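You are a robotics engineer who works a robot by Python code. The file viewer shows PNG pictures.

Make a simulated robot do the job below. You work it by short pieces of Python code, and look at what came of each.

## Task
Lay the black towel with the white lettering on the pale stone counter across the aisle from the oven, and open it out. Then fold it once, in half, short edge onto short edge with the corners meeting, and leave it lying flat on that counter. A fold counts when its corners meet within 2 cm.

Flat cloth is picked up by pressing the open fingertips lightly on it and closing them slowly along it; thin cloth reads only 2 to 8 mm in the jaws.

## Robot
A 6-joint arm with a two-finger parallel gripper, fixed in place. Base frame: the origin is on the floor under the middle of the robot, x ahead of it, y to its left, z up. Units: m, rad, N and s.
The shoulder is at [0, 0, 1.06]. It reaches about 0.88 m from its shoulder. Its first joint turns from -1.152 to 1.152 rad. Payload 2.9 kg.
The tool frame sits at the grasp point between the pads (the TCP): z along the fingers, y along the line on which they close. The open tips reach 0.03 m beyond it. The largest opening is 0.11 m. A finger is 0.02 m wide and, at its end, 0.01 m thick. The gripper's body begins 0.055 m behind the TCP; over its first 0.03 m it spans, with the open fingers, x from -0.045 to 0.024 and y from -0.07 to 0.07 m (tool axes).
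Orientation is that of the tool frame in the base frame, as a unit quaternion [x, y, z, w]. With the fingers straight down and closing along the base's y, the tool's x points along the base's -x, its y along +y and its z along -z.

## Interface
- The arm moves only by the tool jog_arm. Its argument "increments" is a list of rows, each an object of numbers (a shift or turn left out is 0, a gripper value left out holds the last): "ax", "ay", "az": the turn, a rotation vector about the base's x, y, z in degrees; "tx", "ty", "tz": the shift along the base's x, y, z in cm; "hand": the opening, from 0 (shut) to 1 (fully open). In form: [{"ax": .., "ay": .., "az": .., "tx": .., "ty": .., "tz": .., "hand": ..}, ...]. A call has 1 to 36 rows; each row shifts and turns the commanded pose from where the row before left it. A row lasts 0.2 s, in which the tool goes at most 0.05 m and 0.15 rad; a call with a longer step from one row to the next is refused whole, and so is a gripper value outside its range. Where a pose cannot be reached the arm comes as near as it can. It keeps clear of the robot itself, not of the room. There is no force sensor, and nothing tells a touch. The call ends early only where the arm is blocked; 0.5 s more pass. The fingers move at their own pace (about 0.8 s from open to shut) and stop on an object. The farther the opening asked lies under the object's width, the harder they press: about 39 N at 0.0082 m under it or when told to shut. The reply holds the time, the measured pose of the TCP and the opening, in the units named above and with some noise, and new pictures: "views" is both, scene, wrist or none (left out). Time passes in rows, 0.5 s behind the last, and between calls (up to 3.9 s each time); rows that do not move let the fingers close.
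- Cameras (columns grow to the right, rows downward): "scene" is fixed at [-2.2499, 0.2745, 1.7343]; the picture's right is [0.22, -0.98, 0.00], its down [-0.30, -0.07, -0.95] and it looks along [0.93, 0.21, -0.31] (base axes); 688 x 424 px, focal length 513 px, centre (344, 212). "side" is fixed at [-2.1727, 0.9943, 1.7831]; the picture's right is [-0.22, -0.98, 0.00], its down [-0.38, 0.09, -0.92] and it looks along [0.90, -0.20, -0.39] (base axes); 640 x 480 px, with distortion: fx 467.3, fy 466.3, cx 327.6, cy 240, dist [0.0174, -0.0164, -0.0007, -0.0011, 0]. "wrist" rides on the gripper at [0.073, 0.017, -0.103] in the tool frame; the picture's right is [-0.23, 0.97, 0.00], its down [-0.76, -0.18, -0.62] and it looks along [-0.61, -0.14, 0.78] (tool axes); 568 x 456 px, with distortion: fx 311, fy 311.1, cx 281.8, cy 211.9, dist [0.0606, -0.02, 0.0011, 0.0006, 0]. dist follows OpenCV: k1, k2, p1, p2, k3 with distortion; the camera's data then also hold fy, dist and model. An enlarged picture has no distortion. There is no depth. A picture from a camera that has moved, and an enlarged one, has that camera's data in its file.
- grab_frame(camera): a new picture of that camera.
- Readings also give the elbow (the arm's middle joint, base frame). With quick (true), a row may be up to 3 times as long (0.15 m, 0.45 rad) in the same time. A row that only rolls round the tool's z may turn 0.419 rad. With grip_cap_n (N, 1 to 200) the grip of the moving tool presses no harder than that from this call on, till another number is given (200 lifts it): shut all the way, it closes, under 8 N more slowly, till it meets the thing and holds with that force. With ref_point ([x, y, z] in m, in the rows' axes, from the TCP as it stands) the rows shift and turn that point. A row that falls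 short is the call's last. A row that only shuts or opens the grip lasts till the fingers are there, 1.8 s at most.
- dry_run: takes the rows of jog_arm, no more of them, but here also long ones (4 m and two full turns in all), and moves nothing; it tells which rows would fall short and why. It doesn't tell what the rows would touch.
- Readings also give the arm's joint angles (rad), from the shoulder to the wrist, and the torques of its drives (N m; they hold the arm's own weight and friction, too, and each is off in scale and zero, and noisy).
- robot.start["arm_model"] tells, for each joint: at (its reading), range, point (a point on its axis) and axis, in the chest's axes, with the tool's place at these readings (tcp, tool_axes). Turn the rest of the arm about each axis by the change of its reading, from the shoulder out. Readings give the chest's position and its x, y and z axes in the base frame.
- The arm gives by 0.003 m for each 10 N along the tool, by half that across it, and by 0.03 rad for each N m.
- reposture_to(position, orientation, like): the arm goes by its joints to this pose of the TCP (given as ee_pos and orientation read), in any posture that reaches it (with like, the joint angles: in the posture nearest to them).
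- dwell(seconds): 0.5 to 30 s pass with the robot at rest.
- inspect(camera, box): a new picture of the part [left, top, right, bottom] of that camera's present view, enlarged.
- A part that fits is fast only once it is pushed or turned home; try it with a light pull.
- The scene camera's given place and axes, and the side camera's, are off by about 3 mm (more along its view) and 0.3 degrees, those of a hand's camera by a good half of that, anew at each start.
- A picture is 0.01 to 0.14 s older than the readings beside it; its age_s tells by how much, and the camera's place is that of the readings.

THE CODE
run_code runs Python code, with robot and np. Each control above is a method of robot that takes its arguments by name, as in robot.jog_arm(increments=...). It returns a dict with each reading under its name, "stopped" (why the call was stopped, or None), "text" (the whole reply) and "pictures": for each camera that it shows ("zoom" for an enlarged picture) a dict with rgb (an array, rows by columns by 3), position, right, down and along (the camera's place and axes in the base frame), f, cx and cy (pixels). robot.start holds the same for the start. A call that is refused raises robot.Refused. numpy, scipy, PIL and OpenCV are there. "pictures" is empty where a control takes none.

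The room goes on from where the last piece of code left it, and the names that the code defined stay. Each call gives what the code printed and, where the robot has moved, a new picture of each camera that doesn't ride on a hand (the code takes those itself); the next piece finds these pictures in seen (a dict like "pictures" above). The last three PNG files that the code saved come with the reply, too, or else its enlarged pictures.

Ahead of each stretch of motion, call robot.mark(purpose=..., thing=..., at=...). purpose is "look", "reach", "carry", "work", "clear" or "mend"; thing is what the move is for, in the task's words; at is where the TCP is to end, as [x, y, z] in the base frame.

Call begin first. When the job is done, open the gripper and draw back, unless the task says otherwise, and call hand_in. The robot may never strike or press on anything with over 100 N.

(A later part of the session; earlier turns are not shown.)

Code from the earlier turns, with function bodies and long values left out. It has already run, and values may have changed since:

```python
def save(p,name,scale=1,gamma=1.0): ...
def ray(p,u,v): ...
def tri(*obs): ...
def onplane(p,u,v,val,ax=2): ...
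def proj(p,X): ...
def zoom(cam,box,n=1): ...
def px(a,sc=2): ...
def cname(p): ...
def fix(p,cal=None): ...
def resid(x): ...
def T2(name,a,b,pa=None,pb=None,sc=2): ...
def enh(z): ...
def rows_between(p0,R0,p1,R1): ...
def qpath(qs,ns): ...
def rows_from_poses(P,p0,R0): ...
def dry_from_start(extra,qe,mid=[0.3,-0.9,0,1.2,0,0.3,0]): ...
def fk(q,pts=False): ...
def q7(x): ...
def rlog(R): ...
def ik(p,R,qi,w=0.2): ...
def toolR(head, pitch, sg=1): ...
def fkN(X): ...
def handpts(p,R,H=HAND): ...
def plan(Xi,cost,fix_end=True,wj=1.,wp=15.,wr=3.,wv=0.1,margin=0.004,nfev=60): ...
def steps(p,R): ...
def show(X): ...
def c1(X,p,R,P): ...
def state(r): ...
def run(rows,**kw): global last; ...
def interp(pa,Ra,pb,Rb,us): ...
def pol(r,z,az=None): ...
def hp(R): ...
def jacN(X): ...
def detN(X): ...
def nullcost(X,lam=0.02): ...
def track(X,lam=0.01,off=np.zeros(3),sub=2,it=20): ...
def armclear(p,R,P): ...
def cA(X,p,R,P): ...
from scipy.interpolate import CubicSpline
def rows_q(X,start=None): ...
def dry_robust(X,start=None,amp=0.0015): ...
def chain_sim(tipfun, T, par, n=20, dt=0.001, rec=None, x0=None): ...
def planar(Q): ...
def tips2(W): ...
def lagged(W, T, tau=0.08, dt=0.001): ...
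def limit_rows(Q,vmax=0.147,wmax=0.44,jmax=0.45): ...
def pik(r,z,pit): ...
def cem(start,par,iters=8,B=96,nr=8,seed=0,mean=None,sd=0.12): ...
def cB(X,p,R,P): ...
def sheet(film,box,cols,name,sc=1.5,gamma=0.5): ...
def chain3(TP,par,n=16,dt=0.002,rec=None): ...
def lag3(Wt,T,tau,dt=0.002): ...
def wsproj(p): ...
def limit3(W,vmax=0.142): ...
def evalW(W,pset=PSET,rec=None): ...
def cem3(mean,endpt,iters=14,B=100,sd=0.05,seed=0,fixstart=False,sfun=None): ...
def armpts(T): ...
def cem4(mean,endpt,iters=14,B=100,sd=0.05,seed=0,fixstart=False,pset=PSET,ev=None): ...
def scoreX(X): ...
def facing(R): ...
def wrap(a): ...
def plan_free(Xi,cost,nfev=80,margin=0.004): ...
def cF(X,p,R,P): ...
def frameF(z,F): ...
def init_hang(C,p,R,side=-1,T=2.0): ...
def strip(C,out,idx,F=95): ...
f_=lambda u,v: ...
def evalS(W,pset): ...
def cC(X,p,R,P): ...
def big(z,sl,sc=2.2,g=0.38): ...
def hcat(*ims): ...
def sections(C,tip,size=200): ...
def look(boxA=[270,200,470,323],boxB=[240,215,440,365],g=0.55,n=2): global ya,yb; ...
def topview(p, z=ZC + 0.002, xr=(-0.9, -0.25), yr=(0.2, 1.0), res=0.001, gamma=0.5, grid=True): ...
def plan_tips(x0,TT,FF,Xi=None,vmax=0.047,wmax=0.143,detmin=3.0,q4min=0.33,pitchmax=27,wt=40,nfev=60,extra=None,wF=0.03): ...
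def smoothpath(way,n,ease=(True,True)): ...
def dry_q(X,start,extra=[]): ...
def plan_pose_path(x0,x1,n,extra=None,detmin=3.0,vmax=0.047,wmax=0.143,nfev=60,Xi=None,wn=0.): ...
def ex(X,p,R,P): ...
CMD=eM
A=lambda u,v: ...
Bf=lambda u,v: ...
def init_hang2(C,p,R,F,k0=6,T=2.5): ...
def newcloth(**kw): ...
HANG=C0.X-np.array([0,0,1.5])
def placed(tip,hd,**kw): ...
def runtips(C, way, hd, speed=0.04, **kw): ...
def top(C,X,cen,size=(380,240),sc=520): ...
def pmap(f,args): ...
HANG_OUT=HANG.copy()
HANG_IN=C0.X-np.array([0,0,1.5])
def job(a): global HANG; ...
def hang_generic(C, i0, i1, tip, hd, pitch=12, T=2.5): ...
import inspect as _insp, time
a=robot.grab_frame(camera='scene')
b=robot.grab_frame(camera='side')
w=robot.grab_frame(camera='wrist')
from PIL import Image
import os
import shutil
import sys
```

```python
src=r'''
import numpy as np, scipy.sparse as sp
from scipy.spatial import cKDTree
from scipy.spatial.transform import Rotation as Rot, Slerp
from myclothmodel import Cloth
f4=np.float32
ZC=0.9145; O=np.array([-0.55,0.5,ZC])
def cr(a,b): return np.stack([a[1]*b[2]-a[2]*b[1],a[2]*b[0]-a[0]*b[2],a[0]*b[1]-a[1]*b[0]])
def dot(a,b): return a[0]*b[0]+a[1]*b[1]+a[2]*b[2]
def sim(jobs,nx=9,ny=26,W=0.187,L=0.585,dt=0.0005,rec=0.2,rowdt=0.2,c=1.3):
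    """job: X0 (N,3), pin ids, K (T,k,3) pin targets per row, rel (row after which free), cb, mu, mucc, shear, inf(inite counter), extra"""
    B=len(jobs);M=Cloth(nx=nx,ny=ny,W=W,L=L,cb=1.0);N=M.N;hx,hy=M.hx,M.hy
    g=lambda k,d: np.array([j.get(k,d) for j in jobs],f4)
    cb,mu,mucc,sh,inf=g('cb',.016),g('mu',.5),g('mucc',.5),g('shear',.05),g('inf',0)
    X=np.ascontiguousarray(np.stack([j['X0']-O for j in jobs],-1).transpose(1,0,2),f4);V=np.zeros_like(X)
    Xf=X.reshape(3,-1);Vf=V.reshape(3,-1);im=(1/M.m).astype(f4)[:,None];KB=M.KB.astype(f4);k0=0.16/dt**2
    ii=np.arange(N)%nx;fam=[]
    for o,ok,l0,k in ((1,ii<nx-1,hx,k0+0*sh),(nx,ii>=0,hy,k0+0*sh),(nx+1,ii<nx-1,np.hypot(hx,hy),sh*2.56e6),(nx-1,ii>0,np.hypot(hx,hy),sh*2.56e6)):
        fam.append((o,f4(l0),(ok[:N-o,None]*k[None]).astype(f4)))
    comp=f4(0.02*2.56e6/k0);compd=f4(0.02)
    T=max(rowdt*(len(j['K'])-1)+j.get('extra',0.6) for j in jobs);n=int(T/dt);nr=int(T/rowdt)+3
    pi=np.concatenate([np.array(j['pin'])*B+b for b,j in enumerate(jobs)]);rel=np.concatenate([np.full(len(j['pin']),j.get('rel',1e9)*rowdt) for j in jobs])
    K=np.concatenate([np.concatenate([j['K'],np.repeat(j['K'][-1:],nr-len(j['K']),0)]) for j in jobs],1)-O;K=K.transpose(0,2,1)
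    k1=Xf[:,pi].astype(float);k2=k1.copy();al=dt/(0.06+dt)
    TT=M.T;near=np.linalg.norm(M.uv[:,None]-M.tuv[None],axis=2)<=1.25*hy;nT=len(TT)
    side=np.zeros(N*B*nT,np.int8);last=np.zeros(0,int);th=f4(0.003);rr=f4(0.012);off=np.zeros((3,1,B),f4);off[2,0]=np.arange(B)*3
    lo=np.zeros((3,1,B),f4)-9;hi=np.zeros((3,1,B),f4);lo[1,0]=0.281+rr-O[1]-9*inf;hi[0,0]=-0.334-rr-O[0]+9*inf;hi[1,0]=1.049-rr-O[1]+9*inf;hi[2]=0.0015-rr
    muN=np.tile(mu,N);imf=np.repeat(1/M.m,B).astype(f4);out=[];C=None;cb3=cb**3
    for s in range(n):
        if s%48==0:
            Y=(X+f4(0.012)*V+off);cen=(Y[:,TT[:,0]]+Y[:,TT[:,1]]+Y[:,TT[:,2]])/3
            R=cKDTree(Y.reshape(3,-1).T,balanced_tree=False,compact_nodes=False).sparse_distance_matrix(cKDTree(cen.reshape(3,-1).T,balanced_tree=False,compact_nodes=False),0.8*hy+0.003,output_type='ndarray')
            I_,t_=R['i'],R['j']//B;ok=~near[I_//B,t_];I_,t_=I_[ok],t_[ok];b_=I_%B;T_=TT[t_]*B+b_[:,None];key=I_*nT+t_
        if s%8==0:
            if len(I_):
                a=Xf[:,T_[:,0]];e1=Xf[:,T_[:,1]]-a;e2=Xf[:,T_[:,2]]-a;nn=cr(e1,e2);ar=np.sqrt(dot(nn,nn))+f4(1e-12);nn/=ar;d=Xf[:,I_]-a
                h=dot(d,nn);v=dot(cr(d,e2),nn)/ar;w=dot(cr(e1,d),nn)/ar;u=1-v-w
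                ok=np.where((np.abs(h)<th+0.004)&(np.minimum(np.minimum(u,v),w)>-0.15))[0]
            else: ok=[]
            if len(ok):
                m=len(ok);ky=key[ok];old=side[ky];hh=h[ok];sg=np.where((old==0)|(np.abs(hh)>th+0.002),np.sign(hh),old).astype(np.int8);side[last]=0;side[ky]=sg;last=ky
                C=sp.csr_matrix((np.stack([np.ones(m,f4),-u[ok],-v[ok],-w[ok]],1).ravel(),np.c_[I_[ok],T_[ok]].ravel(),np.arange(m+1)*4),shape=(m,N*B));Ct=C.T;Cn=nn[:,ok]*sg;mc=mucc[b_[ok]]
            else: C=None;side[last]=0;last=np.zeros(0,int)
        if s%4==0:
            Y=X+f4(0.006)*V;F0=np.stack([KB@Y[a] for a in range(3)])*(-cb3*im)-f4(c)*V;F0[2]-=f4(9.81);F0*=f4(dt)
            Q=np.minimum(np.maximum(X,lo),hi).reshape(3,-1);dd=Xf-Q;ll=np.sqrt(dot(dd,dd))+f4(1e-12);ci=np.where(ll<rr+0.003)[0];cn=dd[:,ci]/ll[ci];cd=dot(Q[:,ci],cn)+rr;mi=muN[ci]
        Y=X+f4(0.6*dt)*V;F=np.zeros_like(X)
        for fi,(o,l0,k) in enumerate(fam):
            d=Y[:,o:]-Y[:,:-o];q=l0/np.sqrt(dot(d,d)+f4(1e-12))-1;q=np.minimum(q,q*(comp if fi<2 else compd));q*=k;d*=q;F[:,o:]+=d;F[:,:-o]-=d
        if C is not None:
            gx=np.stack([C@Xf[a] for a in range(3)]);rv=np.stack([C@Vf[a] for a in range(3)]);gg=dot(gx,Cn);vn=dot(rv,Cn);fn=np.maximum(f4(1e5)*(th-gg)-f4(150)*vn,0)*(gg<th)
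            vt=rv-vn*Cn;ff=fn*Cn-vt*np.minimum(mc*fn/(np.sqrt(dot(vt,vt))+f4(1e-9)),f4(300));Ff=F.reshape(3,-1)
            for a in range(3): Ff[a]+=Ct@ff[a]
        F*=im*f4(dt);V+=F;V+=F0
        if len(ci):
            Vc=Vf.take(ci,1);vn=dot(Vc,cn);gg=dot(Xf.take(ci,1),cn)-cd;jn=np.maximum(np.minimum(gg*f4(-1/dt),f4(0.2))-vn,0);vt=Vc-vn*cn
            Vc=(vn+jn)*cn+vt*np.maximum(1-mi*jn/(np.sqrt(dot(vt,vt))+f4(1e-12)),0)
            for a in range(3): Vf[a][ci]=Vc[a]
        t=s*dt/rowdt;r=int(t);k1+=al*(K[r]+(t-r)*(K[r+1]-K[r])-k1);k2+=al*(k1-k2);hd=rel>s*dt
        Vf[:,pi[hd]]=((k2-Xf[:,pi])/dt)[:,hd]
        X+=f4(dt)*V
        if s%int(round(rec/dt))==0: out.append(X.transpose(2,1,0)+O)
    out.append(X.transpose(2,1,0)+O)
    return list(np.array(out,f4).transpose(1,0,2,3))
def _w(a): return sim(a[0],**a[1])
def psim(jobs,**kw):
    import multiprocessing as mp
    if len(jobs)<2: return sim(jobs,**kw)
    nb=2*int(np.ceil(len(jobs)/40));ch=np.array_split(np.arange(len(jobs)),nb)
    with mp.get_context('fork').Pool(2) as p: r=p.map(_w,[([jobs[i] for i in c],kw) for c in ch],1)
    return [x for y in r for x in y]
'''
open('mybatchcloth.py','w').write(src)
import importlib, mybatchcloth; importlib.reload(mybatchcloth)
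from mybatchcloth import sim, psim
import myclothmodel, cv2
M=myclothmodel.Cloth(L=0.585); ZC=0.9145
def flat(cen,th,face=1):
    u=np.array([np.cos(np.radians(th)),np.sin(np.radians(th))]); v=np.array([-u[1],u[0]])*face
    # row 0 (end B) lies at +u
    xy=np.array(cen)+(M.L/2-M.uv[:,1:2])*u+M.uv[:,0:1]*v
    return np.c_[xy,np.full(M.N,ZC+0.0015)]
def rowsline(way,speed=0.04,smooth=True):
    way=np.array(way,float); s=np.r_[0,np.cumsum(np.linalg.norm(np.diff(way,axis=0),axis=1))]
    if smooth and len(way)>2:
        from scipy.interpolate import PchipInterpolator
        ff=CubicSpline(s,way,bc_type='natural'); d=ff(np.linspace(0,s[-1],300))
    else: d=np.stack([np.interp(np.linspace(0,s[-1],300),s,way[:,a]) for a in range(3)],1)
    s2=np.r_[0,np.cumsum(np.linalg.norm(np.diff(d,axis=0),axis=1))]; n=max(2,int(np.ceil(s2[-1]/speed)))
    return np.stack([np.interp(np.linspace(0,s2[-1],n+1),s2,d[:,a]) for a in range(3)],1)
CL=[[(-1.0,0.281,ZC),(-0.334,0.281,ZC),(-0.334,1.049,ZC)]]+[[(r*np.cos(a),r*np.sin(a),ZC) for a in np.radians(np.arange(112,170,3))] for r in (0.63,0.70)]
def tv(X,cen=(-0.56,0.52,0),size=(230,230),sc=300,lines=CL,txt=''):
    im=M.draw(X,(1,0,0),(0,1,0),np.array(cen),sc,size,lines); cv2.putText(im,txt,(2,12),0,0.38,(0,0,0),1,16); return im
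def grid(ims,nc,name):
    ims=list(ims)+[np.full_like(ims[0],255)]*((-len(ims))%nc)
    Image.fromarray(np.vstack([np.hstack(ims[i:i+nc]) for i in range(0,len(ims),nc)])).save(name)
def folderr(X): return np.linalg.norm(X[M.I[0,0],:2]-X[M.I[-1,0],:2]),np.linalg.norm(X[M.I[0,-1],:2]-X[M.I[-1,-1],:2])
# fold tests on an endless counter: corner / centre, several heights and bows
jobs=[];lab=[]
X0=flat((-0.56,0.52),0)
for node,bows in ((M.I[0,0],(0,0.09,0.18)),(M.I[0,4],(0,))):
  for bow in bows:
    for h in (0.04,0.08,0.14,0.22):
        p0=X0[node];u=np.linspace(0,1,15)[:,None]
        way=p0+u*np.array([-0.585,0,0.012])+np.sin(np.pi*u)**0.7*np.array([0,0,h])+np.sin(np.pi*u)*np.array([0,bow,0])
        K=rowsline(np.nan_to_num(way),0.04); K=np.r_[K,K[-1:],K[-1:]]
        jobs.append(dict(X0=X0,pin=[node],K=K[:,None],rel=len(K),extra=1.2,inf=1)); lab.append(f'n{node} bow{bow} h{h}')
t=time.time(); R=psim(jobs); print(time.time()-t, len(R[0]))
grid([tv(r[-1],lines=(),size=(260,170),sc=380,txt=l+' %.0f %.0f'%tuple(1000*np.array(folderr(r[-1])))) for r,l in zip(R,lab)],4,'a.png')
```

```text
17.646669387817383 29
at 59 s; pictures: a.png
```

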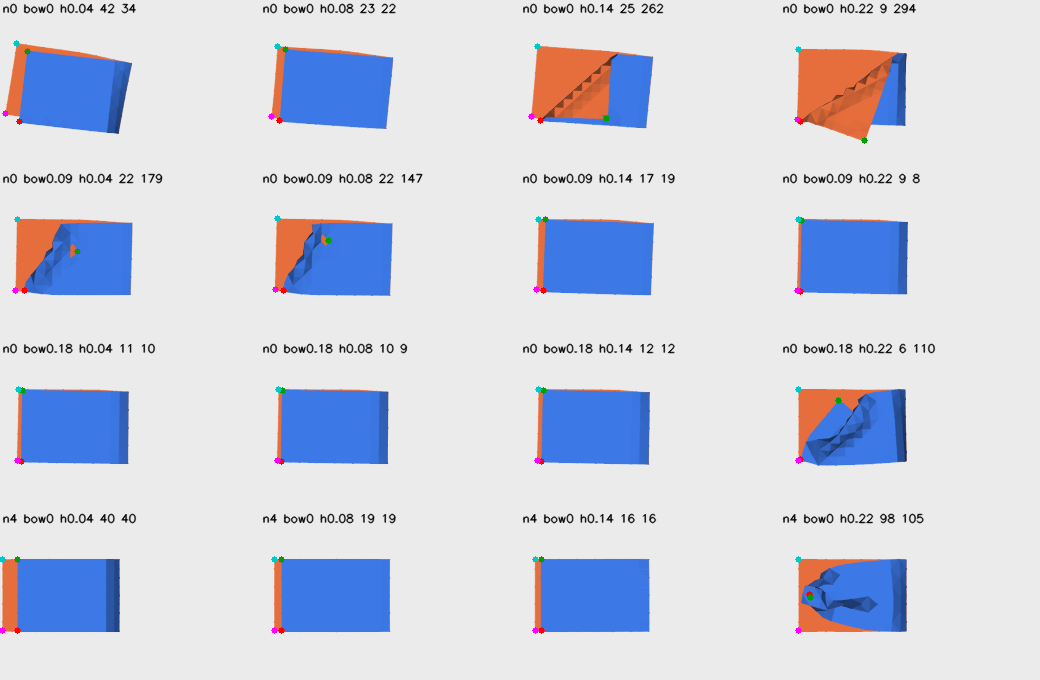

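```python
C=placed(np.array([-0.58,0.224,1.4855]),162)
print(type(C), C.X.shape, C.pin, C.X[C.pin].round(3), C.X[C.I[-1]].round(3), C.X[C.I[0]].round(3))
print(type(HANG), np.shape(HANG) if not isinstance(HANG,(tuple,list,dict)) else len(HANG))
print(CMD[0],CMD[1].round(3), toolR(115,12,1).round(3))
za=zoom('scene',[430,100,530,300],2); zb=zoom('side',[380,105,480,285],2)
print(type(za), za.keys() if hasattr(za,'keys') else '')
```

```text
<class 'Cloth'> (341, 3) [ 5 16] [[-0.567  0.22   1.483]
 [-0.585  0.226  1.487]] [[-0.568  0.251  0.91 ]
 [-0.585  0.258  0.913]
 [-0.602  0.265  0.915]
 [-0.621  0.267  0.918]
 [-0.638  0.261  0.92 ]
 [-0.65   0.247  0.921]
 [-0.649  0.228  0.92 ]
 [-0.638  0.213  0.918]
 [-0.622  0.204  0.915]
 [-0.604  0.199  0.913]
 [-0.586  0.195  0.91 ]] [[-0.573  0.269  1.404]
 [-0.57   0.261  1.421]
 [-0.566  0.253  1.438]
 [-0.565  0.242  1.453]
 [-0.567  0.231  1.468]
 [-0.567  0.22   1.483]
 [-0.573  0.211  1.468]
 [-0.578  0.2    1.453]
 [-0.586  0.193  1.438]
 [-0.594  0.188  1.421]
 [-0.601  0.184  1.404]]
<class 'numpy.ndarray'> (341, 3)
[-0.5676  0.1984  1.4788] [[-0.906  0.088 -0.413]
 [-0.423 -0.188  0.887]
 [ 0.     0.978  0.208]] [[-0.906  0.088 -0.413]
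 [-0.423 -0.188  0.887]
 [ 0.     0.978  0.208]]
<class 'dict'> dict_keys(['position', 'right', 'down', 'along', 'f', 'cx', 'cy', 'age_s', 'rgb'])
at 59 s; pictures: 356_zoom.png, 357_zoom.png, 358_zoom.png
```

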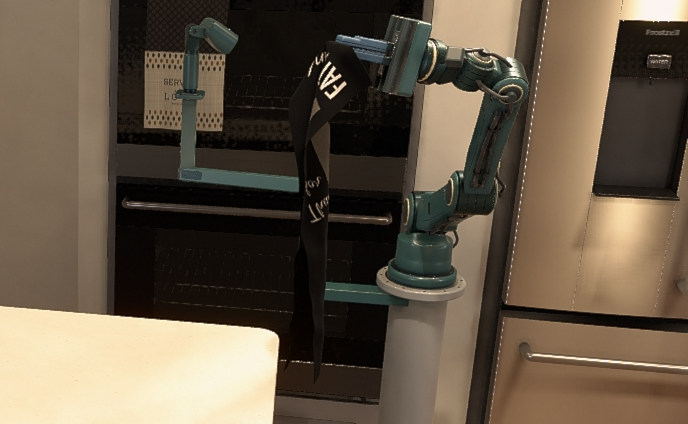

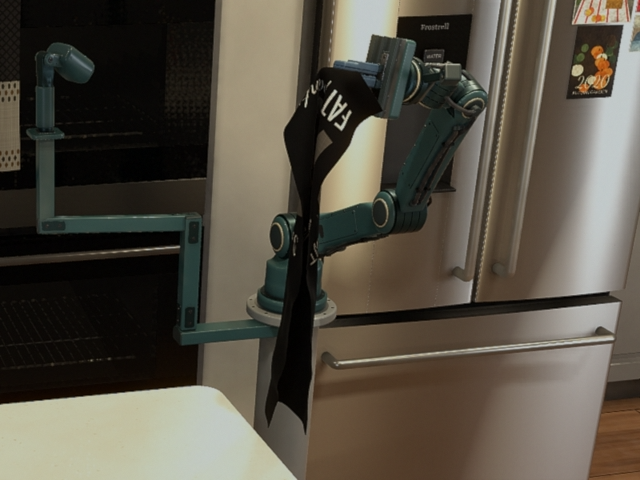

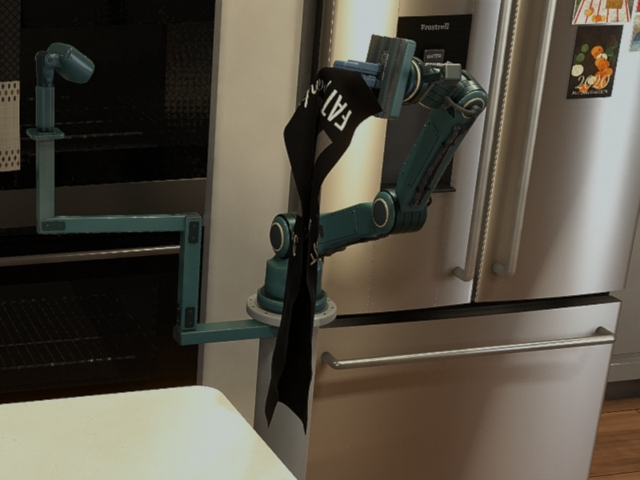

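```python
def mkM(nx,ny):
    global M
    M=myclothmodel.Cloth(nx=nx,ny=ny,L=0.585)
mkM(11,31)
TIP0=np.array([-0.58,0.224,1.4855])
def camdraw(X,z,cen):
    d=np.array(cen)-np.array(z['position']); dist=np.linalg.norm(d); d/=dist
    r=np.cross(d,[0,0,1]); r/=np.linalg.norm(r); up=np.cross(r,d)
    return M.draw(X,r,up,np.array(cen),600,(230,420))
ims=[]
for H in (HANG_OUT,HANG_IN):
    HANG=H; C=placed(TIP0,162); print(C.pin,C.X[C.pin].round(3)); print(C.X[C.I[-1]].round(3)[:,:2].tolist())
    ims+=[camdraw(C.X,za,TIP0-[0,0,0.3]),camdraw(C.X,zb,TIP0-[0,0,0.3]),M.draw(C.X,(0,1,0) if 0 else (1,0,0),(0,0,1),TIP0-[0,0,0.3],600,(230,420))]
grid(ims,6,'a.png')
print(za['position'],C.shear,C.cb,C.comp,C.dt)
```

```text
[ 5 16] [[-0.567  0.22   1.483]
 [-0.585  0.226  1.487]]
[[-0.583, 0.257], [-0.565, 0.253], [-0.547, 0.247], [-0.531, 0.238], [-0.52, 0.223], [-0.52, 0.204], [-0.531, 0.19], [-0.549, 0.184], [-0.567, 0.186], [-0.585, 0.192], [-0.602, 0.199]]
[ 5 16] [[-0.567  0.22   1.483]
 [-0.585  0.226  1.487]]
[[-0.568, 0.251], [-0.585, 0.258], [-0.602, 0.265], [-0.621, 0.267], [-0.638, 0.261], [-0.65, 0.247], [-0.649, 0.228], [-0.638, 0.213], [-0.622, 0.204], [-0.604, 0.199], [-0.586, 0.195]]
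[-2.2499  0.2745  1.7343] 0.3 0.016 0.01 0.00025
at 59 s; pictures: a.png
```

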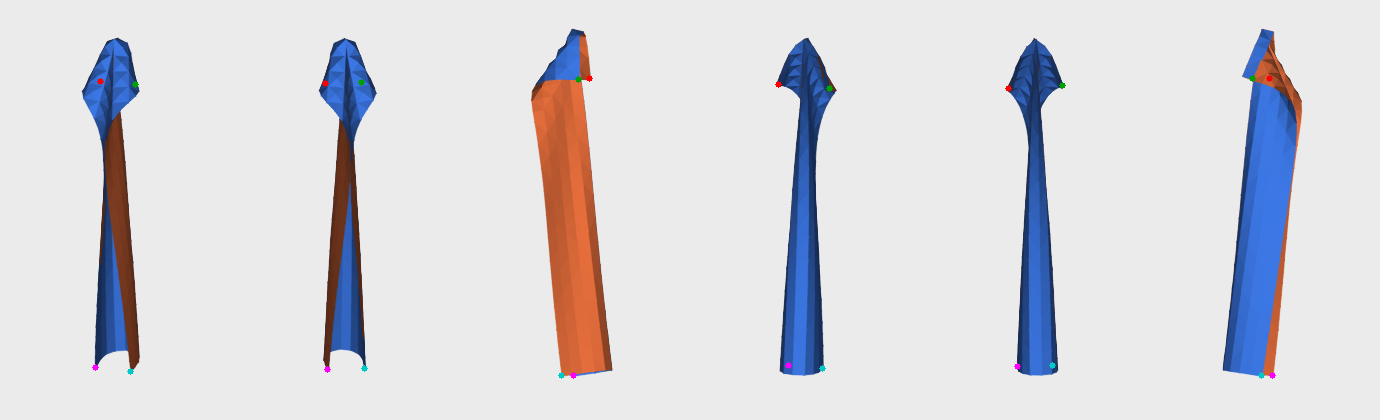

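```python
HANG=HANG_OUT; H0=placed(TIP0,162).X.copy()
def wayrows(way,speed=0.042,smooth=True):
    """way rows: x,y,z,hd,pitch -> resampled by arc length of the tip"""
    way=np.array(way,float); s=np.r_[0,np.cumsum(np.maximum(np.linalg.norm(np.diff(way[:,:3],axis=0),axis=1),np.abs(np.diff(way[:,3:],axis=0)).max(1)/8*speed))]
    from scipy.interpolate import PchipInterpolator
    ss=np.linspace(0,s[-1],max(2,int(np.ceil(s[-1]/speed)))+1)
    return PchipInterpolator(s,way)(ss) if smooth else np.stack([np.interp(ss,s,way[:,a]) for a in range(way.shape[1])],1)
def pinsB(Wr):
    h,p=np.radians(Wr[:,3]),np.radians(Wr[:,4]); z=np.stack([np.cos(h)*np.cos(p),np.sin(h)*np.cos(p),np.sin(p)],1)
    return np.stack([Wr[:,:3]-0.014*z,Wr[:,:3]+0.0055*z],1)
def jobB(way,X0=None,release=False,hold=2,**kw):
    Wr=wayrows(way); Wr=np.r_[Wr,np.repeat(Wr[-1:],hold,0)]
    j=dict(X0=H0 if X0 is None else X0,pin=[M.I[0,M.nx//2],M.I[1,M.nx//2]],K=pinsB(Wr),shear=0.12,extra=1.4 if release else 0.4,W=Wr); j.update(kw)
    if release: j['rel']=len(Wr)
    return j
KW=dict(nx=11,ny=31)
S0=[*TIP0,162,12]
jobs=[];lab=[]
for z,yy in ((1.38,0.36),(1.30,0.36),(1.22,0.36),(1.30,0.46),(1.22,0.46)):
  for mu,mc in ((0.4,0.4),(0.8,0.5),(0.6,0.9),(1.0,1.0)):
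    xe=-np.sqrt(0.905**2-(z-1.06)**2-yy**2)
    way=[S0,(-0.50,0.19,z+0.04,165,5),(-0.48,yy-0.03,z,170,0),(-0.62,yy,z,185,0),(xe,yy,z,200,5),(-0.64,0.56,1.25,185,0),(-0.42,0.785,1.04,165,-25)]
    jobs.append(jobB(way,mu=mu,mucc=mc,release=True)); lab.append(f'z{z} y{yy} mu{mu} {mc}')
t=time.time(); R=psim(jobs,**KW); print(time.time()-t)
grid([tv(r[-1],txt=l+' %.2f'%M.cover(r[-1]),size=(260,230)) for r,l in zip(R,lab)],4,'a.png')
def film(r,name,step=2,nc=8,n=None):
    ims=[np.vstack([tv(X,size=(170,200),sc=240,cen=(-0.6,0.5,0),txt=str(i*step)),M.draw(X,(1,0,0),(0,0.35,0.94),np.array((-0.6,0.3,1.1)),240,(170,200),CL[:1])]) for i,X in enumerate(r[:n:step])]
    grid(ims,nc,name)
film(R[5],'b.png')
```

```text
Traceback (most recent call last):
  File "code70", line 25, in <module>
    t=time.time(); R=psim(jobs,**KW); print(time.time()-t)
                     ~~~~^^^^^^^^^^^
_pickle.PicklingError: Can't pickle <function _w at 0x7f4b45becfe0>: it's not the same object as mybatchcloth._w
at 59 s; pictures: none, as the robot has not moved
```

```python
print(mybatchcloth is sys.modules.get('mybatchcloth'), 'mybatchcloth' in sys.modules)
def psim(jobs,**kw):
    import pickle
    if len(jobs)<2: return sim(jobs,**kw)
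    h=len(jobs)//2; rd,wr=os.pipe(); pid=os.fork()
    def part(js): 
        nb=int(np.ceil(len(js)/20)); return [x for c in np.array_split(np.arange(len(js)),nb) for x in sim([js[i] for i in c],**kw)]
    if pid==0:
        try:
            os.close(rd)
            with os.fdopen(wr,'wb') as f: pickle.dump(part(jobs[h:]),f)
        finally: os._exit(0)
    os.close(wr); a=part(jobs[:h])
    with os.fdopen(rd,'rb') as f: b=pickle.load(f)
    os.waitpid(pid,0); return a+b
t=time.time(); R=psim(jobs,**KW); print(time.time()-t)
grid([tv(r[-1],txt=l+' %.2f'%M.cover(r[-1]),size=(260,230)) for r,l in zip(R,lab)],4,'a.png')
def film(r,name,step=2,nc=8,n=None):
    ims=[np.vstack([tv(X,size=(170,200),sc=240,cen=(-0.6,0.5,0),txt=str(i*step)),M.draw(X,(1,0,0),(0,0.35,0.94),np.array((-0.6,0.3,1.1)),240,(170,200),CL[:1])]) for i,X in enumerate(r[:n:step])]
    grid(ims,nc,name)
film(R[5],'b.png',3)
```

```text
False False
41.28260850906372
at 59 s; pictures: a.png, b.png
```

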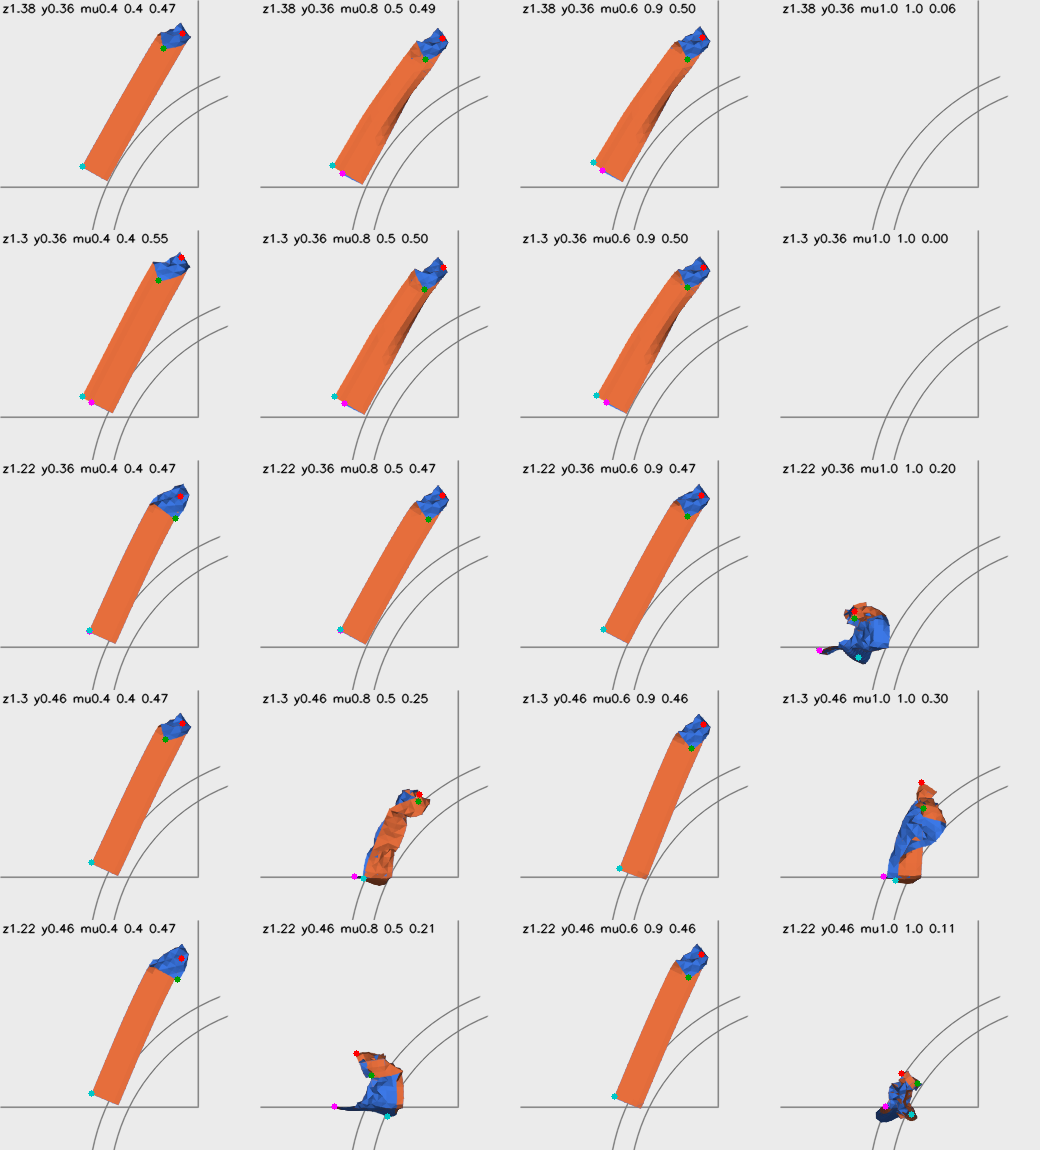

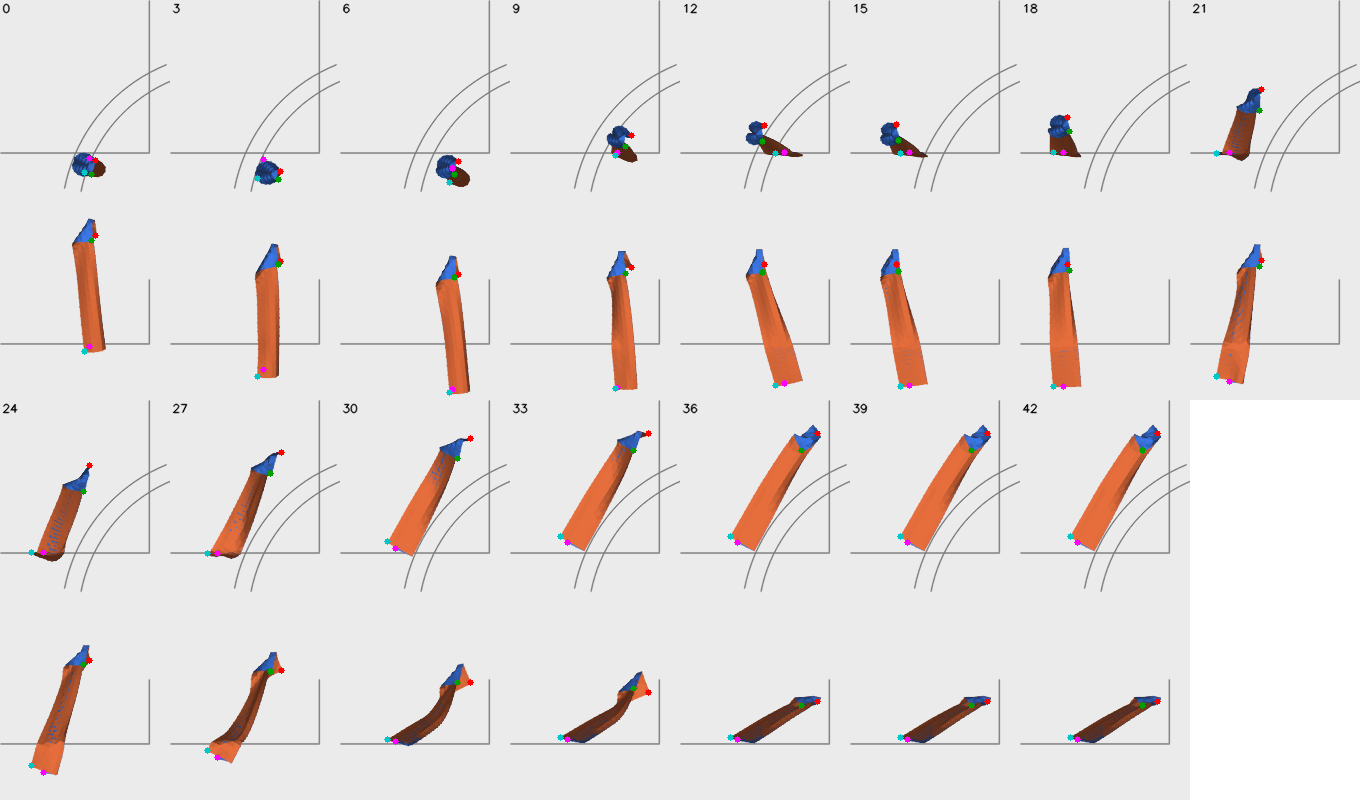

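```python
mkM(9,26); KW={}
# corner hang from a flat state, point pin
def hangjob(node,bow,**kw):
    X0=flat((-0.56,0.52),0); p0=X0[node]
    way=[p0,p0+[-0.08,bow,0.15],p0+[-0.25,0.06,0.42],p0+[-0.28,0.09,0.66]]
    K=rowsline(way,0.045); j=dict(X0=X0,pin=[node],K=K[:,None],extra=3.0,inf=1,shear=0.12); j.update(kw); return j
jobs=[hangjob(M.I[0,0],0.0),hangjob(M.I[0,0],0.12),hangjob(M.I[1,1],0.0),hangjob(M.I[1,1],0.12),hangjob(M.I[1,0],0.05),hangjob(M.I[0,1],0.05)]
RH=psim(jobs)
ims=[]
for r,j in zip(RH,jobs):
    X=r[-1]; c=X[j['pin'][0]]-[0,0,0.31]
    ims.append(np.vstack([np.hstack([M.draw(X,(1,0,0),(0,0,1),c,450,(115,300)),M.draw(X,(0,1,0),(0,0,1),c,450,(115,300))]),M.draw(X,(1,0,0),(0,-1,0),c,800,(230,200))]))
grid(ims,6,'a.png')
jobs2=[];lab=[]
for k in (0,1):
    Xh=RH[k][-1]; p=Xh[M.I[0,0]]
    for a in range(0,360,30):
        u=np.array([np.cos(np.radians(a)),np.sin(np.radians(a)),0]); g=np.r_[p[:2],ZC]
        way=[p,g+0.04*u+[0,0,0.56],g+0.22*u+[0,0,0.36],g+0.45*u+[0,0,0.14],g+0.62*u+[0,0,0.015]]
        K=rowsline(way,0.045); K=np.r_[K,K[-1:],K[-1:]]
        jobs2.append(dict(X0=Xh,pin=[M.I[0,0]],K=K[:,None],rel=len(K),extra=1.4,inf=1,shear=0.12)); lab.append(f'h{k} a{a}')
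R=psim(jobs2)
grid([tv(r[-1],cen=r[-1].mean(0),lines=(),size=(200,200),sc=280,txt=l+' %.2f'%M.cover(r[-1]-r[-1].mean(0)+[-0.7,0.6,0])) for r,l in zip(R,lab)],6,'b.png')
```

```text
at 59 s; pictures: a.png, b.png
```

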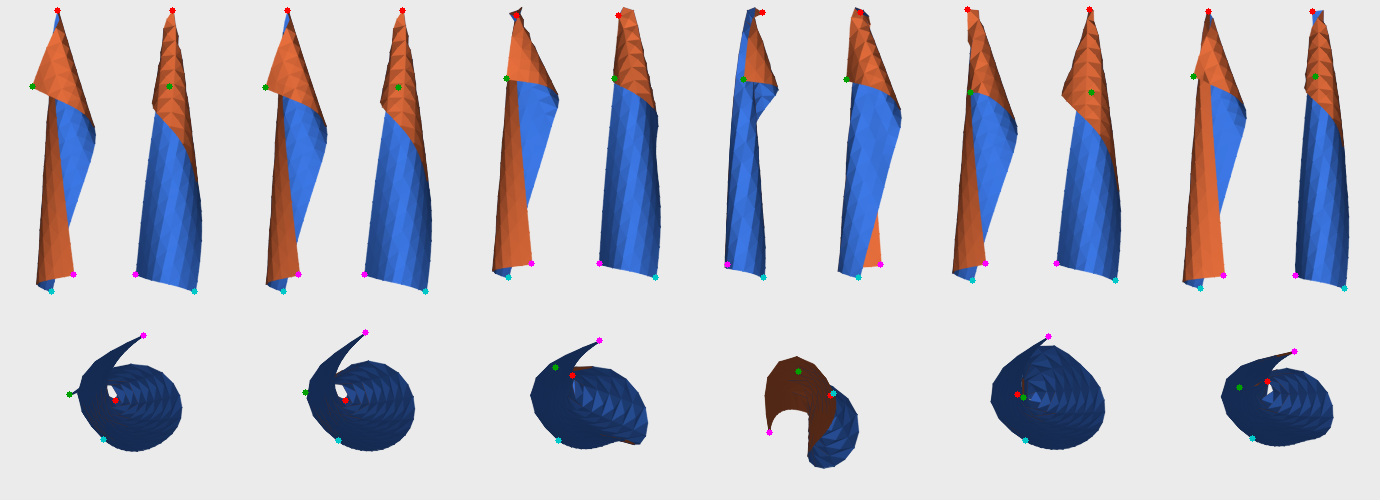

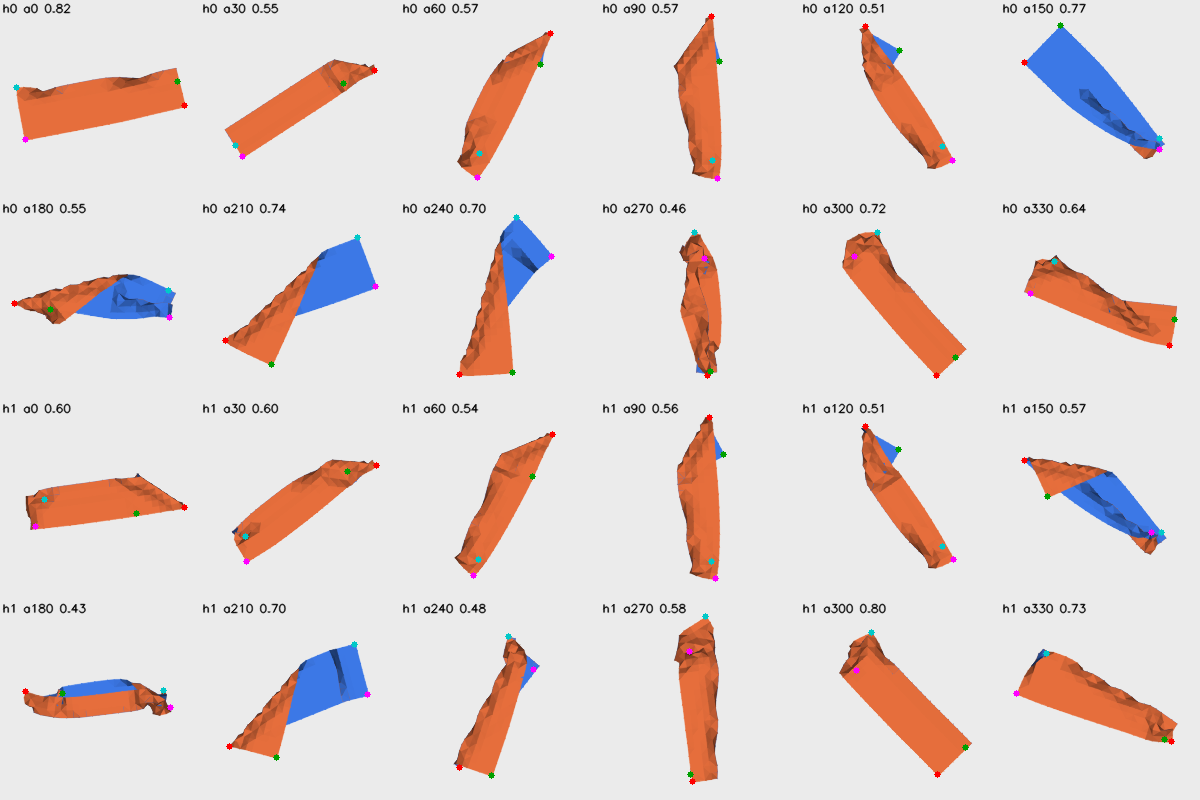

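```python
mkM(11,31); KW=dict(nx=11,ny=31)
def book(cen,th,side=1):
    u=np.array([np.cos(np.radians(th)),np.sin(np.radians(th))]); v=np.array([-u[1],u[0]])*side  # v: opening direction
    s=M.uv[:,0]; r=0.009; a=np.clip(s/r,-np.pi/2,np.pi/2); lat=np.maximum(np.abs(s)-r*np.pi/2,0)+r*(1-np.cos(a)); z=ZC+0.0015+r+r*np.sin(a)
    return np.c_[np.array(cen)+(M.L/2-M.uv[:,1:2])*u+lat[:,None]*v,z]
Xb=book((-0.56,0.5),0)
jobs=[dict(X0=Xb,pin=[0],K=Xb[None,[0]].repeat(2,0),rel=0,extra=2,inf=1,cb=cb,shear=0.12) for cb in (0.008,0.012,0.016,0.019)]
RB=psim(jobs,**KW)
for r in RB: print(M.cover(r[-1]), (r[-1][M.I[15]][:,1:]-[0.5,ZC]).round(3).tolist())
jobs=[];lab=[]
top_=M.I[0,-1]; mid_=M.I[15,-1]; q_=M.I[5,-1]
for k,cb in ((0,0.008),(1,0.012),(2,0.016)):
    X0=RB[k][-1]
    for nm,node,way in (('turn corner',top_,[(0,0,0),(0,-0.05,0.06),(0,-0.13,0.06),(0,-0.19,0.01)]),
                        ('turn corner diag',top_,[(0,0,0),(-0.03,-0.05,0.06),(-0.03,-0.14,0.06),(0.02,-0.22,0.01)]),
                        ('turn mid',mid_,[(0,0,0),(0,-0.05,0.06),(0,-0.13,0.06),(0,-0.19,0.01)]),
                        ('turn quarter',q_,[(0,0,0),(0,-0.05,0.06),(0,-0.13,0.06),(0,-0.19,0.01)]),
                        ('unroll corner',top_,[(0,0,0),(0.02,0.1,0.02),(0.06,0.22,0.02)]),
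                        ('unroll mid',mid_,[(0,0,0),(0,0.1,0.02),(0,0.22,0.02)])):
        K=rowsline(X0[node]+np.array(way),0.03); K=np.r_[K,K[-1:],K[-1:]]
        jobs.append(dict(X0=X0,pin=[node],K=K[:,None],rel=len(K),extra=1.6,inf=1,shear=0.12,cb=cb)); lab.append(f'{cb} {nm}')
R=psim(jobs,**KW)
grid([tv(r[-1],lines=(),size=(220,170),sc=290,txt=l+' %.2f'%M.cover(r[-1])) for r,l in zip(R,lab)],6,'b.png')
```

```text
0.4992466051848087 [[0.088, 0.002], [0.07, 0.002], [0.051, 0.002], [0.032, 0.002], [0.014, 0.002], [-0.005, 0.002], [0.013, 0.004], [0.032, 0.004], [0.051, 0.004], [0.069, 0.004], [0.088, 0.004]]
0.4992466051848087 [[0.088, 0.002], [0.07, 0.002], [0.051, 0.002], [0.032, 0.002], [0.014, 0.002], [-0.005, 0.002], [0.013, 0.004], [0.032, 0.004], [0.051, 0.004], [0.069, 0.004], [0.088, 0.004]]
0.49931922155253794 [[0.088, 0.002], [0.07, 0.002], [0.051, 0.002], [0.032, 0.002], [0.013, 0.002], [-0.005, 0.002], [0.013, 0.004], [0.032, 0.004], [0.051, 0.004], [0.069, 0.004], [0.088, 0.004]]
0.4991467576791809 [[0.088, 0.002], [0.07, 0.002], [0.051, 0.002], [0.032, 0.002], [0.013, 0.002], [-0.005, 0.002], [0.013, 0.004], [0.032, 0.004], [0.051, 0.004], [0.069, 0.004], [0.088, 0.004]]
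at 59 s; pictures: b.png
```

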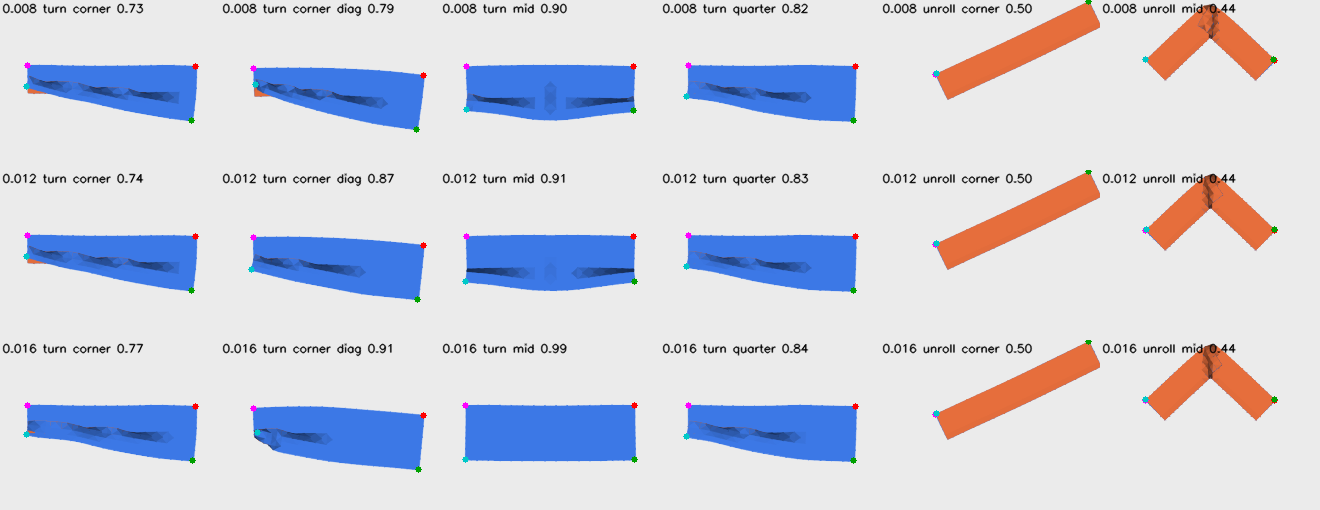

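```python
fs=sorted(os.listdir('pics')); print(len(fs), fs[:5], fs[-40:])
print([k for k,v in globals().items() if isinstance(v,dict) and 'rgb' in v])
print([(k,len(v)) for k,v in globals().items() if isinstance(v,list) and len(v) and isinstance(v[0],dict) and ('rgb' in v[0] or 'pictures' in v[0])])
```

```text
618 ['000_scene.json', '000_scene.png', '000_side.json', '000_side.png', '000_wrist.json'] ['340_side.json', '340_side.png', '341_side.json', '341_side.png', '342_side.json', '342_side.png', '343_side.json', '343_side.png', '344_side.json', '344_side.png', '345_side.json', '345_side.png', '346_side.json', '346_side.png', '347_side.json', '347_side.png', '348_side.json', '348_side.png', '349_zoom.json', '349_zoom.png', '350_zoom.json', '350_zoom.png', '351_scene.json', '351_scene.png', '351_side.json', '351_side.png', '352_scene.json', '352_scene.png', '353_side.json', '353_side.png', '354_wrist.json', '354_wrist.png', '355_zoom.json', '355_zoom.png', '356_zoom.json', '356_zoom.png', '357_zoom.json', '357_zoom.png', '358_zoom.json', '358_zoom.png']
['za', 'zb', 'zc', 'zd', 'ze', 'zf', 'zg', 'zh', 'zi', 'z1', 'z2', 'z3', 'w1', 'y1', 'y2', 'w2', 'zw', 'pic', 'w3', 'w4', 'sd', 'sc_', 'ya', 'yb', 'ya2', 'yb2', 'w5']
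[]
at 59 s; pictures: none, as the robot has not moved
```

```python
zs=[f for f in fs if f.endswith('zoom.png') or f.endswith('wrist.png')]
print(len(zs))
ims=[]
for f in zs[::max(1,len(zs)//110)]:
    im=np.array(Image.open('pics/'+f).convert('RGB').resize((130,90))); cv2.putText(im,f[:3],(2,12),0,0.42,(0,255,0),1,16); ims.append(im)
grid(ims,11,'a.png')
```

```text
153
at 59 s; pictures: a.png
```

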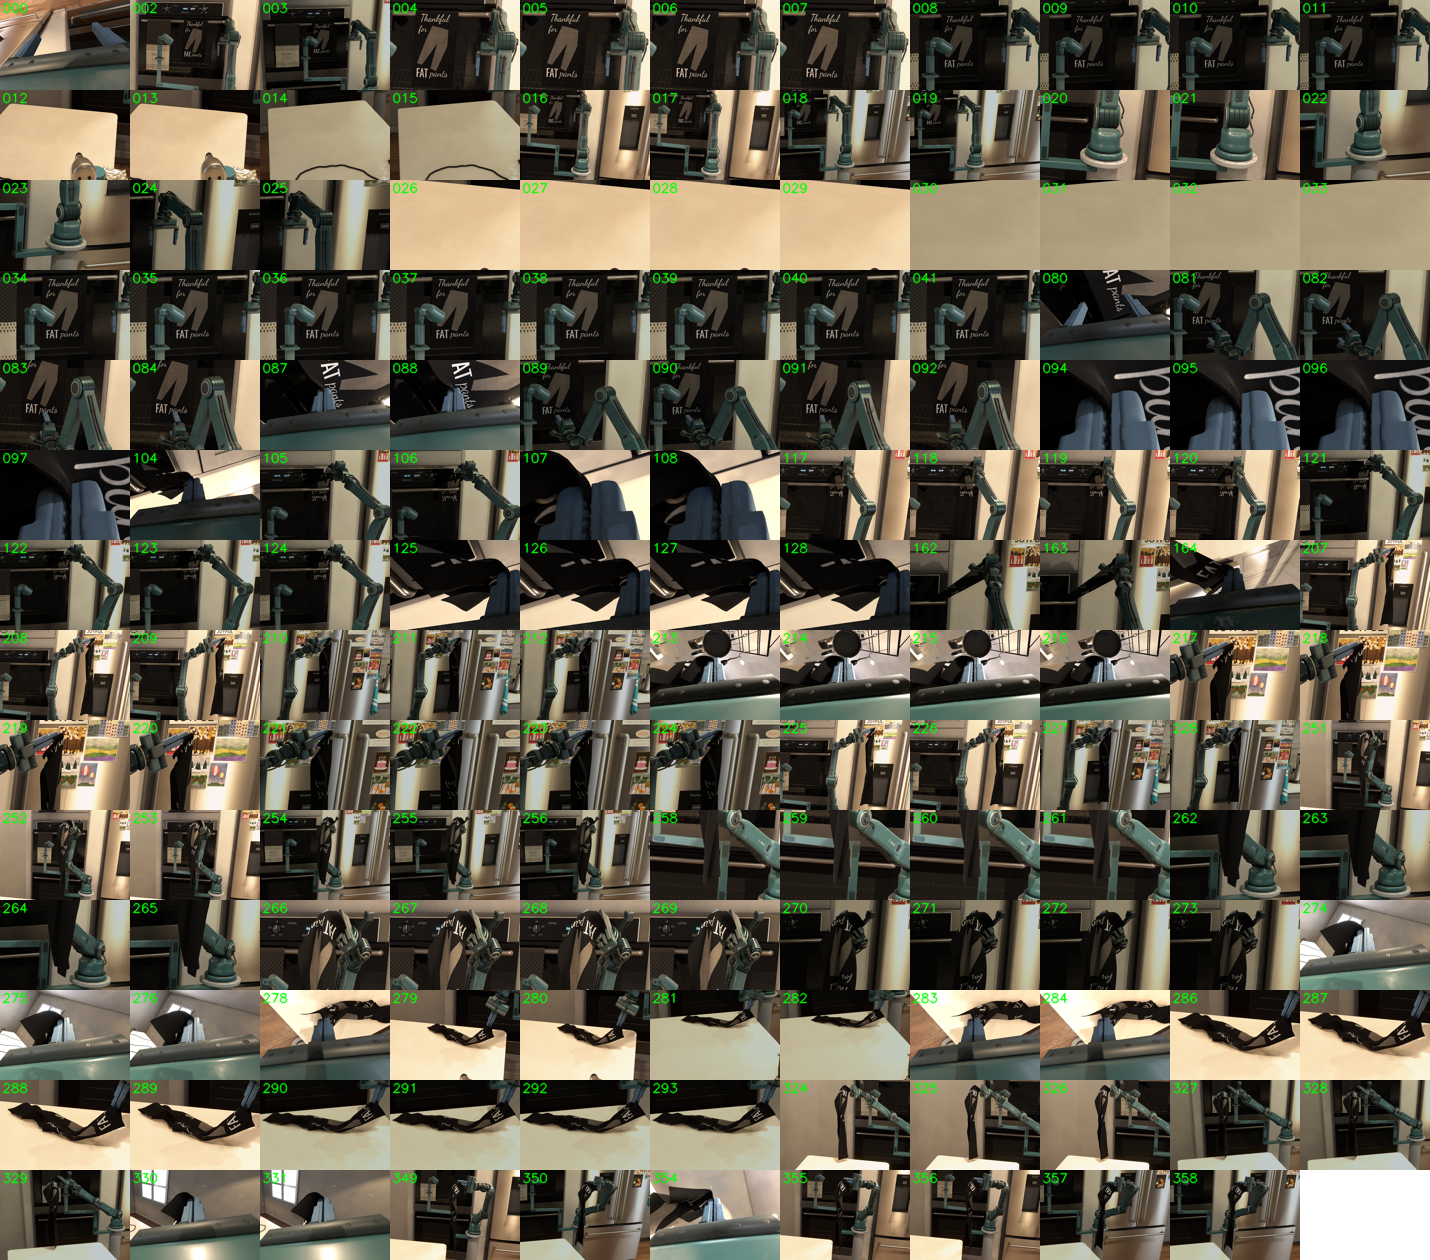

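```python
def ld(n,g=0.45,sc=1.0):
    f=[x for x in fs if x.startswith('%03d'%n) and x.endswith('png')][0]; im=Image.open('pics/'+f).convert('RGB'); im=im.resize((int(im.width*sc),int(im.height*sc)),Image.LANCZOS)
    return (255*(np.array(im)/255.)**g).astype(np.uint8)
Image.fromarray(ld(288,sc=2)).save('a.png'); Image.fromarray(ld(291,sc=2)).save('b.png'); Image.fromarray(ld(283,sc=2)).save('c.png')
```

```text
at 59 s; pictures: a.png, b.png, c.png
```

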